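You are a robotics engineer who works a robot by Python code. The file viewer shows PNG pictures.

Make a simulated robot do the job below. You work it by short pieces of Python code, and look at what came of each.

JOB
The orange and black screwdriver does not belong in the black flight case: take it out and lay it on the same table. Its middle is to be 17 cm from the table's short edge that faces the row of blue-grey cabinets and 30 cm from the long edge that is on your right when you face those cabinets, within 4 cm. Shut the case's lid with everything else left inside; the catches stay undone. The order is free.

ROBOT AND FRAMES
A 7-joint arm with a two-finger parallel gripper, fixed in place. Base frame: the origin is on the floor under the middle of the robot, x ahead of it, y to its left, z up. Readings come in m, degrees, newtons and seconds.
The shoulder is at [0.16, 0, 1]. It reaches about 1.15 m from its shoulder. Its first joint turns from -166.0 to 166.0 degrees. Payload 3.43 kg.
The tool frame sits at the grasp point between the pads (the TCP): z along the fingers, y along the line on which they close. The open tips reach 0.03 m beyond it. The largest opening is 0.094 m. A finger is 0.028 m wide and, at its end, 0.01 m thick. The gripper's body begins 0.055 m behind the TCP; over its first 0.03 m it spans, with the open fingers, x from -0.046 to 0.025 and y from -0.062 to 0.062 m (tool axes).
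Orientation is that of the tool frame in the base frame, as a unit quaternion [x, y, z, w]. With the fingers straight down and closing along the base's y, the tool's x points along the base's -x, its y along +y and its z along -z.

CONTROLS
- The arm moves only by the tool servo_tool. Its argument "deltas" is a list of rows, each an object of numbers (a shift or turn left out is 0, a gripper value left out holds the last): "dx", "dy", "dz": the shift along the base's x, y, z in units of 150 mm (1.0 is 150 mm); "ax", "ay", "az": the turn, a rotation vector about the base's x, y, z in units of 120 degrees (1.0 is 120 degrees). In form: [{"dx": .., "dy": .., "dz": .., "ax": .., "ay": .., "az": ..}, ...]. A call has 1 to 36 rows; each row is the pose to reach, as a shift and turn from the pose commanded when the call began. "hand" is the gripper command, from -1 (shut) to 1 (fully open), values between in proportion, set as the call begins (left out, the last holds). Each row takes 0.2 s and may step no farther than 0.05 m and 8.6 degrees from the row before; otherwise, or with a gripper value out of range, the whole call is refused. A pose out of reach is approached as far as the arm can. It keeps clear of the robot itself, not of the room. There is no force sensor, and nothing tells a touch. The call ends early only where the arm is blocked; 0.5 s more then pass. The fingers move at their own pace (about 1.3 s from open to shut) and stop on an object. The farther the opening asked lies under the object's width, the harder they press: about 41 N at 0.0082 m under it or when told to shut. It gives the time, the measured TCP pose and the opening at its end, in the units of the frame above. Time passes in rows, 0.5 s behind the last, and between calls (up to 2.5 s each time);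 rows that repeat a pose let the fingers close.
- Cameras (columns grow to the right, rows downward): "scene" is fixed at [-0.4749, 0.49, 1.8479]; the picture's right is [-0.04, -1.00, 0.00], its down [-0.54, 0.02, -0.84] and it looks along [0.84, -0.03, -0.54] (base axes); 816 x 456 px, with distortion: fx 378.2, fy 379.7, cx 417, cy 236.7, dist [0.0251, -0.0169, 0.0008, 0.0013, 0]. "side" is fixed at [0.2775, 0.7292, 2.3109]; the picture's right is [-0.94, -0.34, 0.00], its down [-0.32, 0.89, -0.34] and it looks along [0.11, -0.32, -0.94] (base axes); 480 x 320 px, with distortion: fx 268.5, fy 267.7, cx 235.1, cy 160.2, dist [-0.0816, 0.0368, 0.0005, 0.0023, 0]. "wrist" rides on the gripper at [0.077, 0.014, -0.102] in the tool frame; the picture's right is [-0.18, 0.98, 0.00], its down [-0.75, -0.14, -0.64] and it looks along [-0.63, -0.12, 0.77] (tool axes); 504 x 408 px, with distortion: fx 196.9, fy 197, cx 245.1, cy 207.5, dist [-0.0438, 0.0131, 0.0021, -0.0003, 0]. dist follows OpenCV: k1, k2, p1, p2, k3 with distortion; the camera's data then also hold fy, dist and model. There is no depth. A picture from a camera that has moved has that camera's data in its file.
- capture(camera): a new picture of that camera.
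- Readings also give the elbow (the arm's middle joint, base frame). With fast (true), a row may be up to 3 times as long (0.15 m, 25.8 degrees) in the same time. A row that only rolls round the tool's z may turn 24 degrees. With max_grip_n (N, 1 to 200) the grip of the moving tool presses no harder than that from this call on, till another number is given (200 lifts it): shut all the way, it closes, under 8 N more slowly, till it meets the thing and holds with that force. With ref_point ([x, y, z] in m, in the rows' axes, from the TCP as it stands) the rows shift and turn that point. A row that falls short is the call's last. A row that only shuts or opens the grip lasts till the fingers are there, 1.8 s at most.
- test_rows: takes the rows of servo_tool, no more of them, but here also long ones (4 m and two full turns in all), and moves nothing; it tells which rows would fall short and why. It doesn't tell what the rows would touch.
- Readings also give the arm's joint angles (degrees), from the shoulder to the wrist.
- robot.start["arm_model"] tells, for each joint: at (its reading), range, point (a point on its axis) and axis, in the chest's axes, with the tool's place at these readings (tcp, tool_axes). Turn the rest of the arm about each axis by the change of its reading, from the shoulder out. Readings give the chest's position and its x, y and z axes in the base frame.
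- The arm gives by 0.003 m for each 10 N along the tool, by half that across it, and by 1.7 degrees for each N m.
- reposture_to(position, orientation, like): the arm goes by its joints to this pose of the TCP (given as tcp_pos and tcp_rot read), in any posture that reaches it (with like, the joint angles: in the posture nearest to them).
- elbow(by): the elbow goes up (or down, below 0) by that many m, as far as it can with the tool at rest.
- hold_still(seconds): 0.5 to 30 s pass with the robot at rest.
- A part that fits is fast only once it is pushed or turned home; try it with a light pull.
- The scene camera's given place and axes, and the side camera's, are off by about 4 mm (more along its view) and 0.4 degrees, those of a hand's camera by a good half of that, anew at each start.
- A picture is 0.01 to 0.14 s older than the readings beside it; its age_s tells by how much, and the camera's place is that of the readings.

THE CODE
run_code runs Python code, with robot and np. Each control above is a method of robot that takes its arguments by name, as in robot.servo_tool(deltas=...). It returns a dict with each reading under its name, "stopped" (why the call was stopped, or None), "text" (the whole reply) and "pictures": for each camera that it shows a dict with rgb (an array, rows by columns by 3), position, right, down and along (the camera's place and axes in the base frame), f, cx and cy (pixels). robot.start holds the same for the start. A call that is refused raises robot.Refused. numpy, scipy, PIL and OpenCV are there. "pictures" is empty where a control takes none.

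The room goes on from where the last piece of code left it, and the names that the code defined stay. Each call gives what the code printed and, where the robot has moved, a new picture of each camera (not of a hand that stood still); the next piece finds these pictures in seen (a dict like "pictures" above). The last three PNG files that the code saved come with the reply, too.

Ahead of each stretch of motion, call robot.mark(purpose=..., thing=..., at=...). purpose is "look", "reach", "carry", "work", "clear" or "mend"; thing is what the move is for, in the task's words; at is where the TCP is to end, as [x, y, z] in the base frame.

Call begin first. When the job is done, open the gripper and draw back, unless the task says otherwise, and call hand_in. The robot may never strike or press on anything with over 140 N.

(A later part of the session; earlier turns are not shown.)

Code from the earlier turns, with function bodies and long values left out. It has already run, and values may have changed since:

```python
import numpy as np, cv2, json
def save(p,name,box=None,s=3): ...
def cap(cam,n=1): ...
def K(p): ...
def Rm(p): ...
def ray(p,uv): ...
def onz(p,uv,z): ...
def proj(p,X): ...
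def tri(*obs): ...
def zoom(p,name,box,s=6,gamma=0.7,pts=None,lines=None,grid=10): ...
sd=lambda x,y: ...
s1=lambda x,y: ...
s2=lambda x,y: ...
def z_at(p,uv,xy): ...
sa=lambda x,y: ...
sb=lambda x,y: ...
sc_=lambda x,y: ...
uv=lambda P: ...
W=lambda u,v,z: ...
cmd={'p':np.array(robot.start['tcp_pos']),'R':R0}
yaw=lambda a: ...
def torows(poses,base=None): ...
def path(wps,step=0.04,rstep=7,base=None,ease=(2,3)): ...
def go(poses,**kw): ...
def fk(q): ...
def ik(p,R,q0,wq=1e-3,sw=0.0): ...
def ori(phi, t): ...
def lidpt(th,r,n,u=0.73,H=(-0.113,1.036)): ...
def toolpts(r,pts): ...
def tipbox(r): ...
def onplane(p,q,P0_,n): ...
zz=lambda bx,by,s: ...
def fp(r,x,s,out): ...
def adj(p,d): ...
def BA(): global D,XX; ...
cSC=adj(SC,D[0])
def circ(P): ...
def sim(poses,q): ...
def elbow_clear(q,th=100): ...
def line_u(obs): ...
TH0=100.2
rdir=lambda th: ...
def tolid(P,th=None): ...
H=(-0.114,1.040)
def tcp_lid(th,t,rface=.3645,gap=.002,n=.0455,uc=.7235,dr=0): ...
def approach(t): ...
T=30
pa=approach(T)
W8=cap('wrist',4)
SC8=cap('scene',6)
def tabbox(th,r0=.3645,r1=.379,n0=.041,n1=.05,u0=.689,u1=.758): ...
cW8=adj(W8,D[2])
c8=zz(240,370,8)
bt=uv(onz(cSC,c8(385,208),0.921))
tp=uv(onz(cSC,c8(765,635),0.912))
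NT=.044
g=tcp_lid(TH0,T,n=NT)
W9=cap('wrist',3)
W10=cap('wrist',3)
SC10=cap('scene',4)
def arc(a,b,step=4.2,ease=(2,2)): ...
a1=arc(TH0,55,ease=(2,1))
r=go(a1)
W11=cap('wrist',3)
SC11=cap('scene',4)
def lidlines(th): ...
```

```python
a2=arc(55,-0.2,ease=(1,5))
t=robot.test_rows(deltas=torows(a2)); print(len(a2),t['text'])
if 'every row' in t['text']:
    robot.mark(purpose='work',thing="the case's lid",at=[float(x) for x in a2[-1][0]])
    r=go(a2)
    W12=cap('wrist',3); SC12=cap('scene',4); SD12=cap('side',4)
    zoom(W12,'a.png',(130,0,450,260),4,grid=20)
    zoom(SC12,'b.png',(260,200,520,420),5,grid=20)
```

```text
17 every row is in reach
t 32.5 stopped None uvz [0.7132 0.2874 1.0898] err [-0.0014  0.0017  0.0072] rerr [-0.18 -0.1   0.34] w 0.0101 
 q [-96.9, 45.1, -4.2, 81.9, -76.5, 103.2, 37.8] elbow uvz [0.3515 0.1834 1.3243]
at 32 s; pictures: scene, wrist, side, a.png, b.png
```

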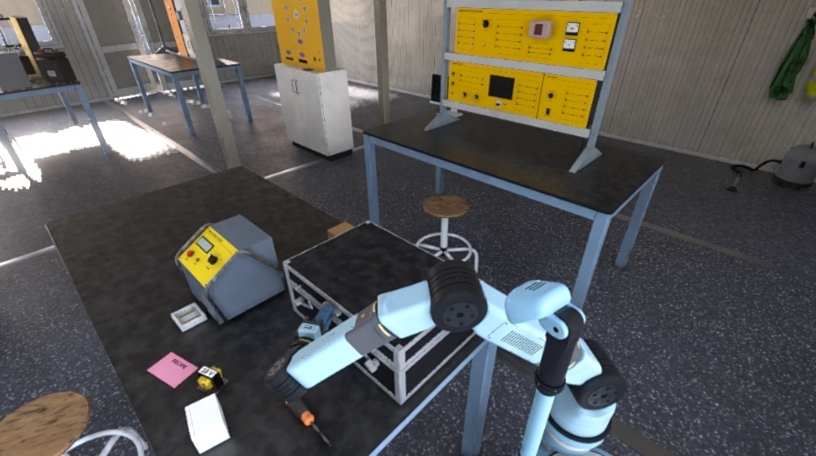

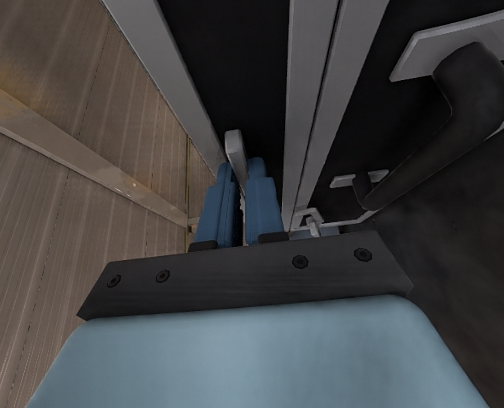

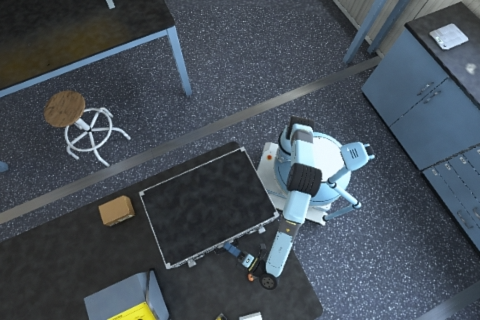

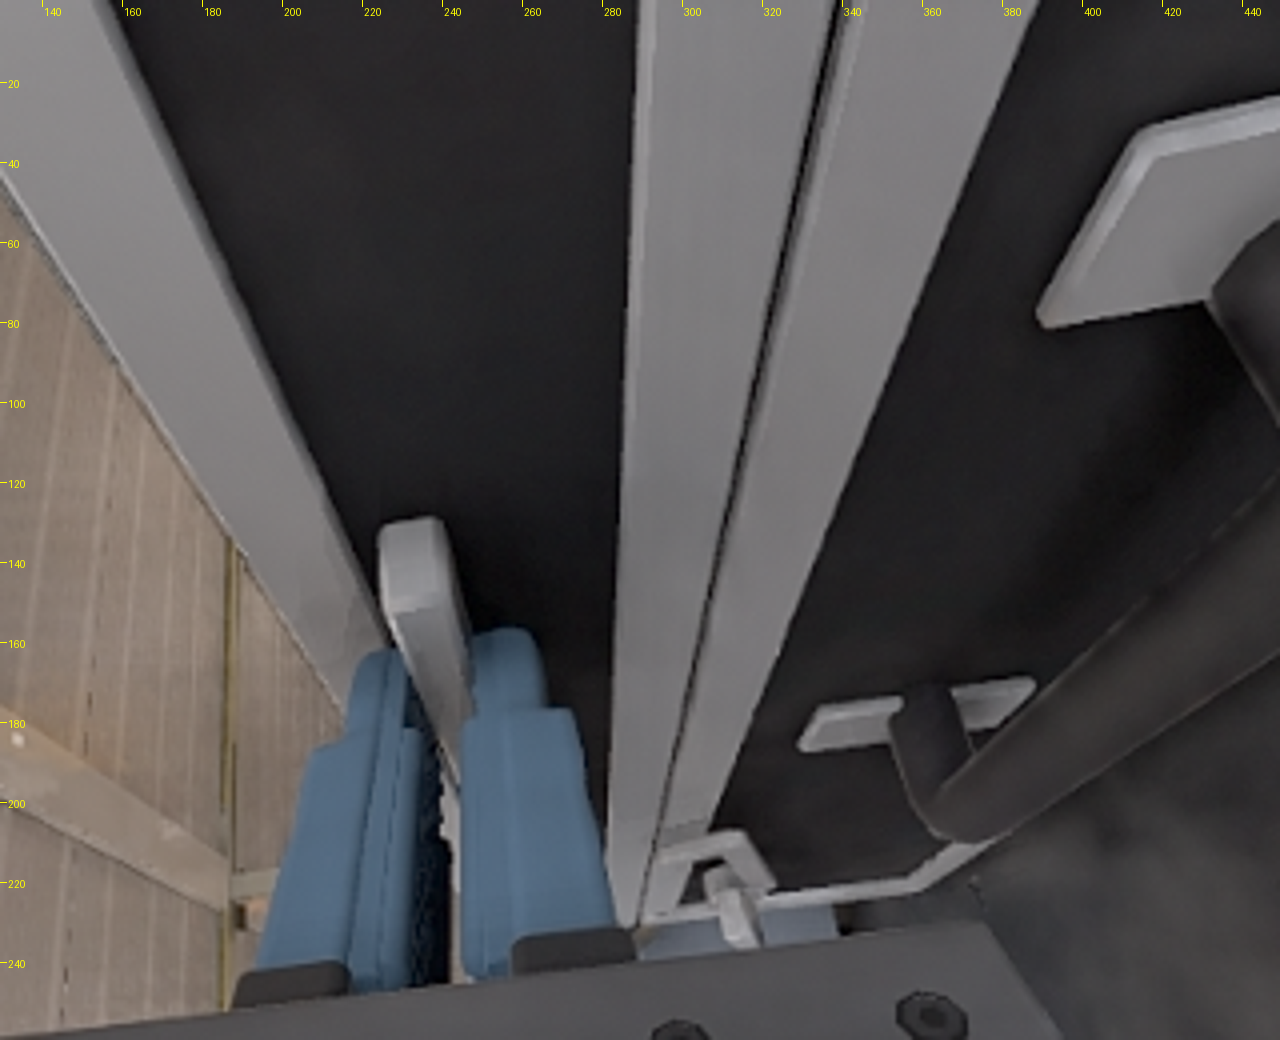

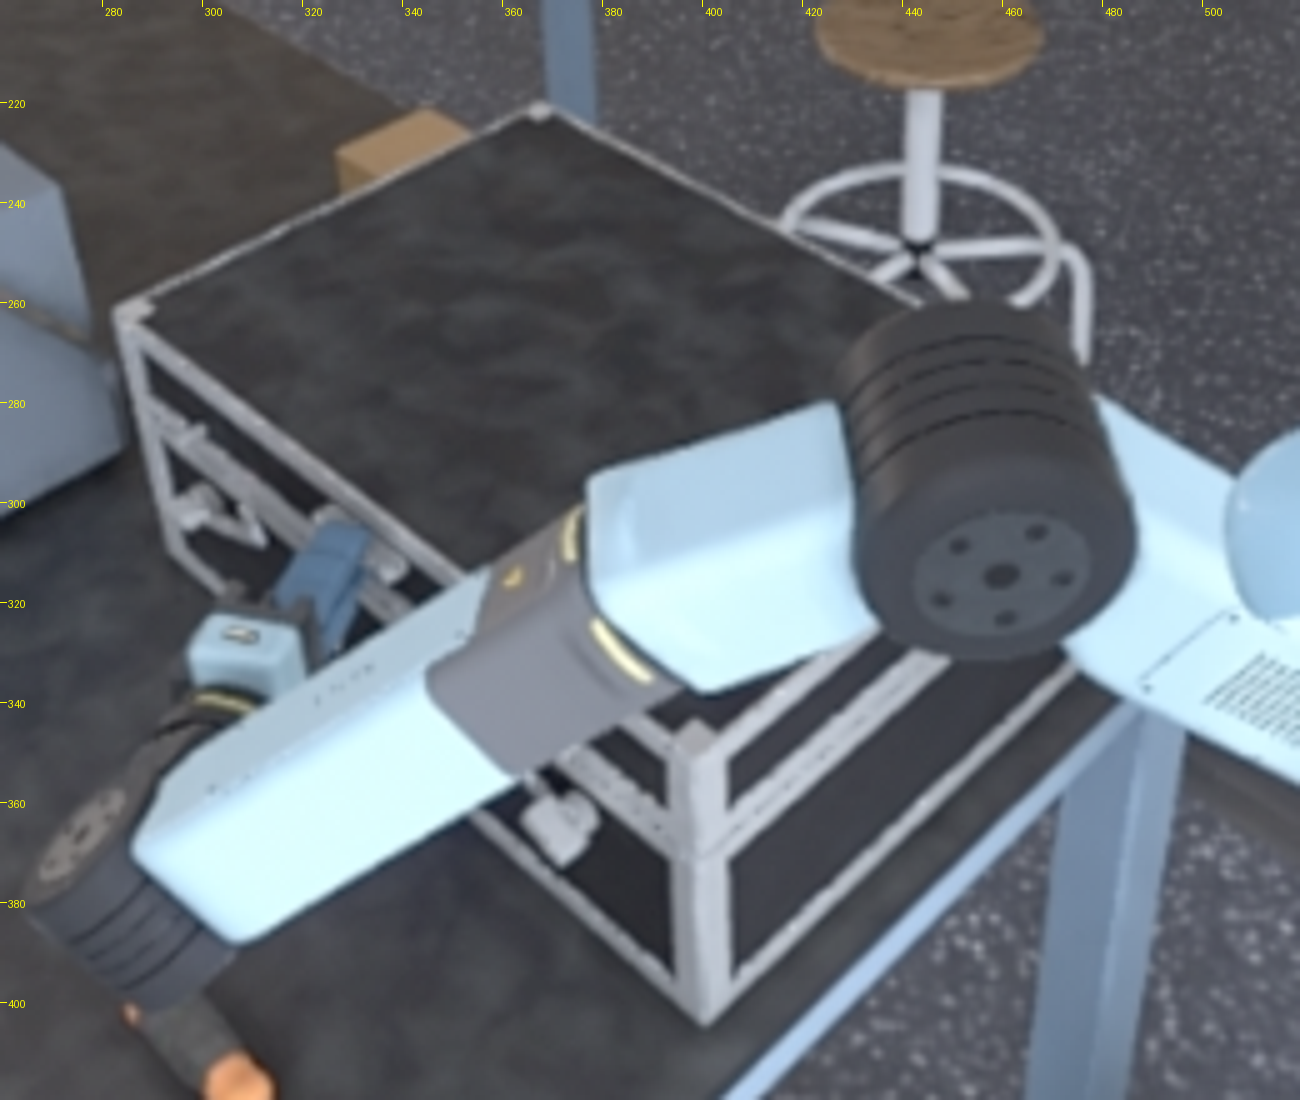

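```python
end=(W(.69,.38,1.23),ori(30,28))
here=(cmd['p'].copy(),cmd['R'])
pr=path([(W(.712,.335,1.092),ori(2,30)),end],step=.035,ease=(2,2))
t=robot.test_rows(deltas=torows(pr)); print(len(pr),t['text'])
if 'every row' in t['text']:
    robot.mark(purpose='clear',thing="the case's lid",at=[float(x) for x in end[0]])
    r=go([here],hand=-0.3)
    r=go(pr,hand=1.0)
    W13=cap('wrist',3); SC13=cap('scene',6); SD13=cap('side',6)
    zoom(W13,'a.png',(0,0,504,300),3,grid=20)
    zoom(SC13,'b.png',(140,200,520,456),4,grid=20)
    zoom(SD13,'c.png',(80,130,340,320),5,grid=20)
```

```text
9 every row is in reach
t 33.2 stopped None uvz [0.7135 0.2855 1.0856] err [-0.0012 -0.0001  0.003 ] rerr [-0.07 -0.12 -0.22] w 0.0327 
 q [-96.8, 45.4, -4.3, 82.1, -76.2, 103.4, 38.3] elbow uvz [0.3528 0.1885 1.3185]
t 35.5 stopped None uvz [0.6897 0.3789 1.2322] err [-0.0003 -0.0011  0.0022] rerr [-0.04  0.05  0.05] w 0.094 
 q [-99.5, 41.8, -2.1, 56.1, -58.7, 105.1, 32.1] elbow uvz [0.3268 0.1821 1.3424]
at 36 s; pictures: scene, wrist, side, a.png, b.png, c.png
```

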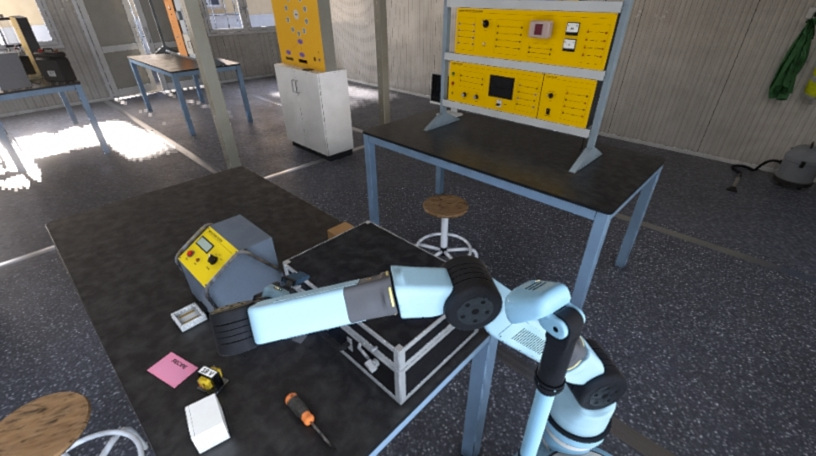

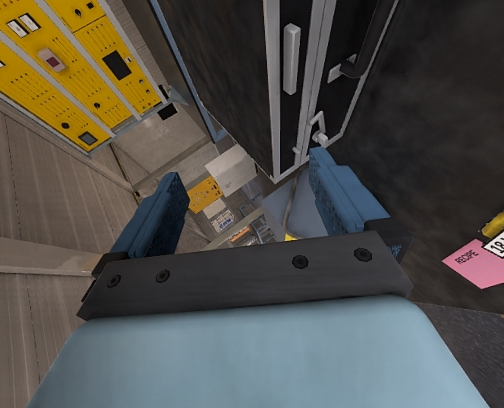

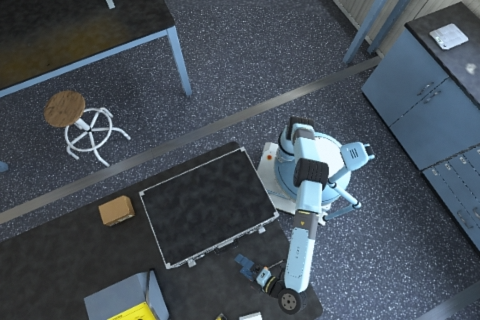

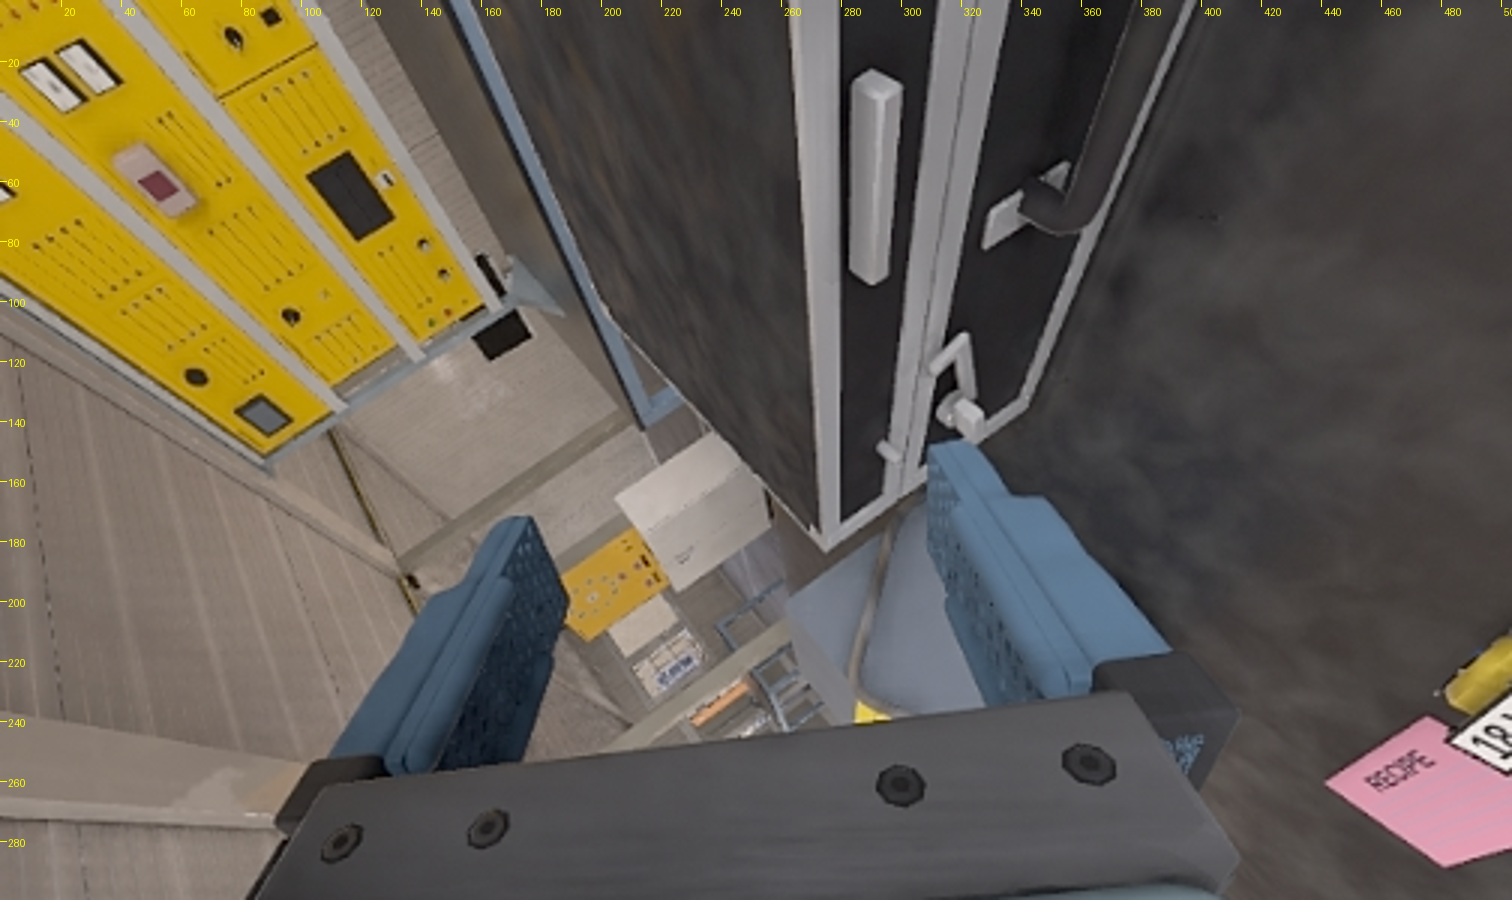

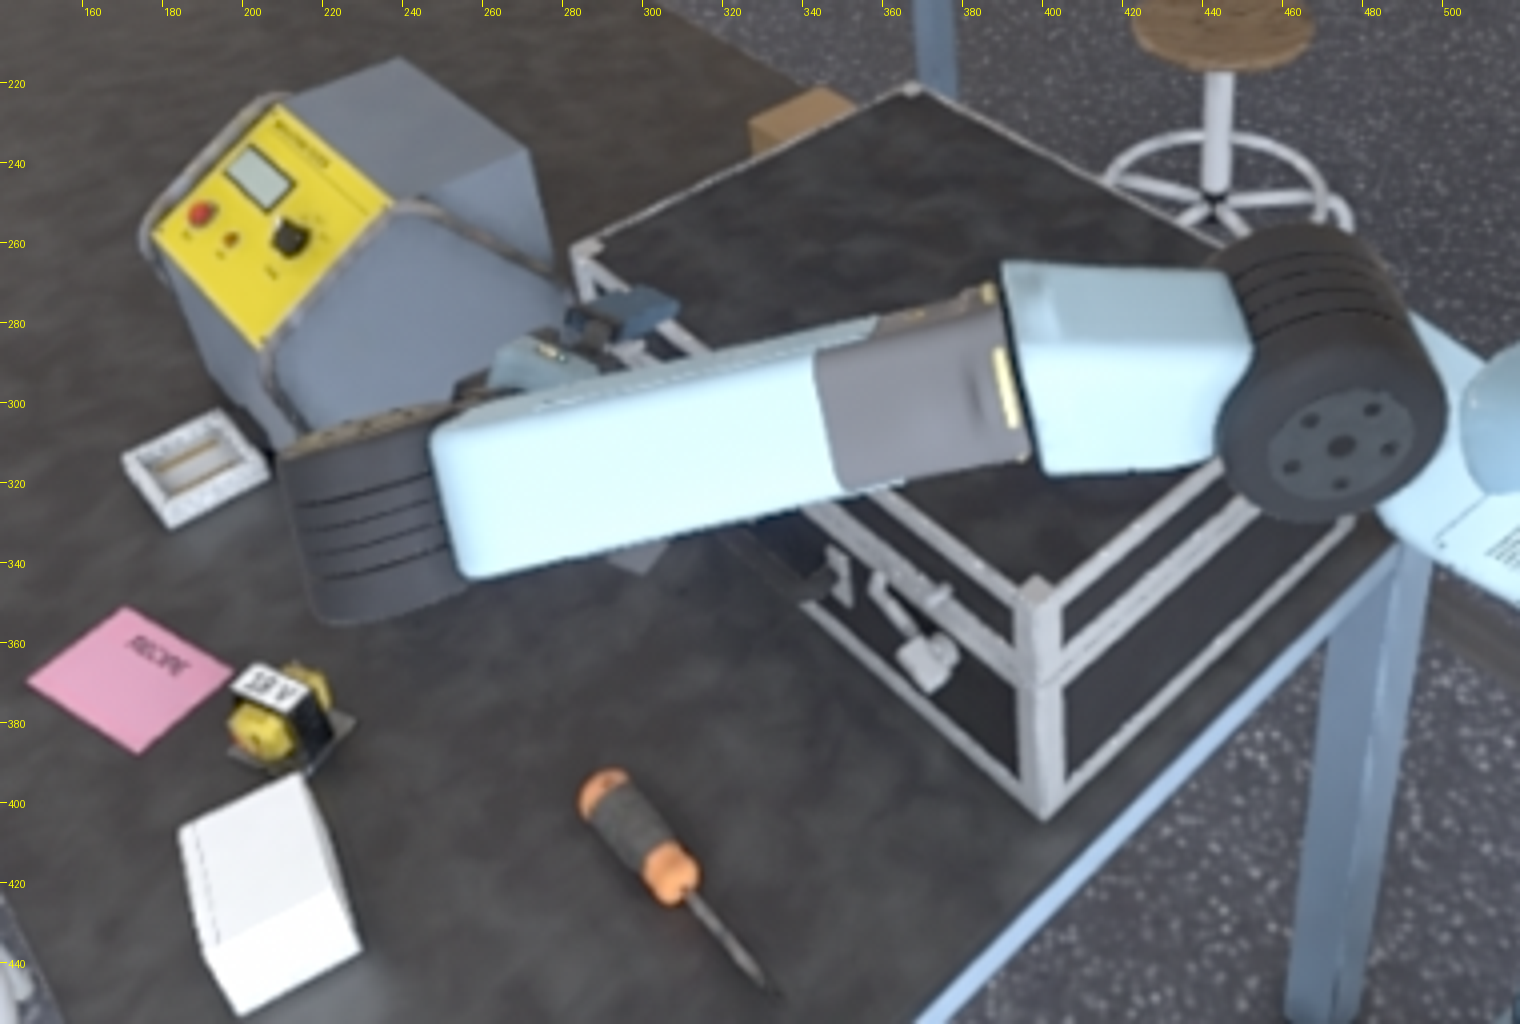

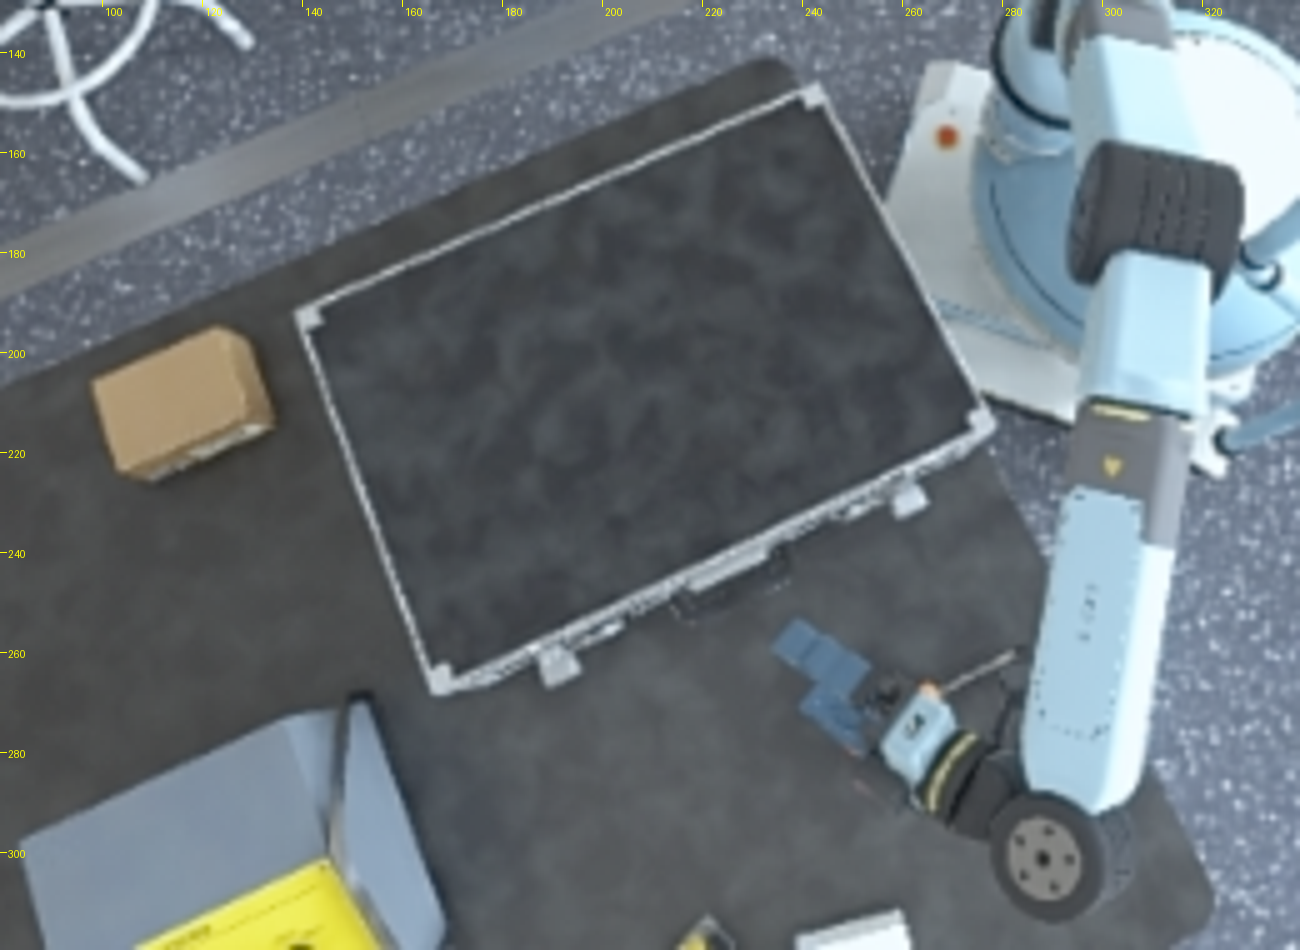

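Request:
hand_in()

```text
Handed in.
```

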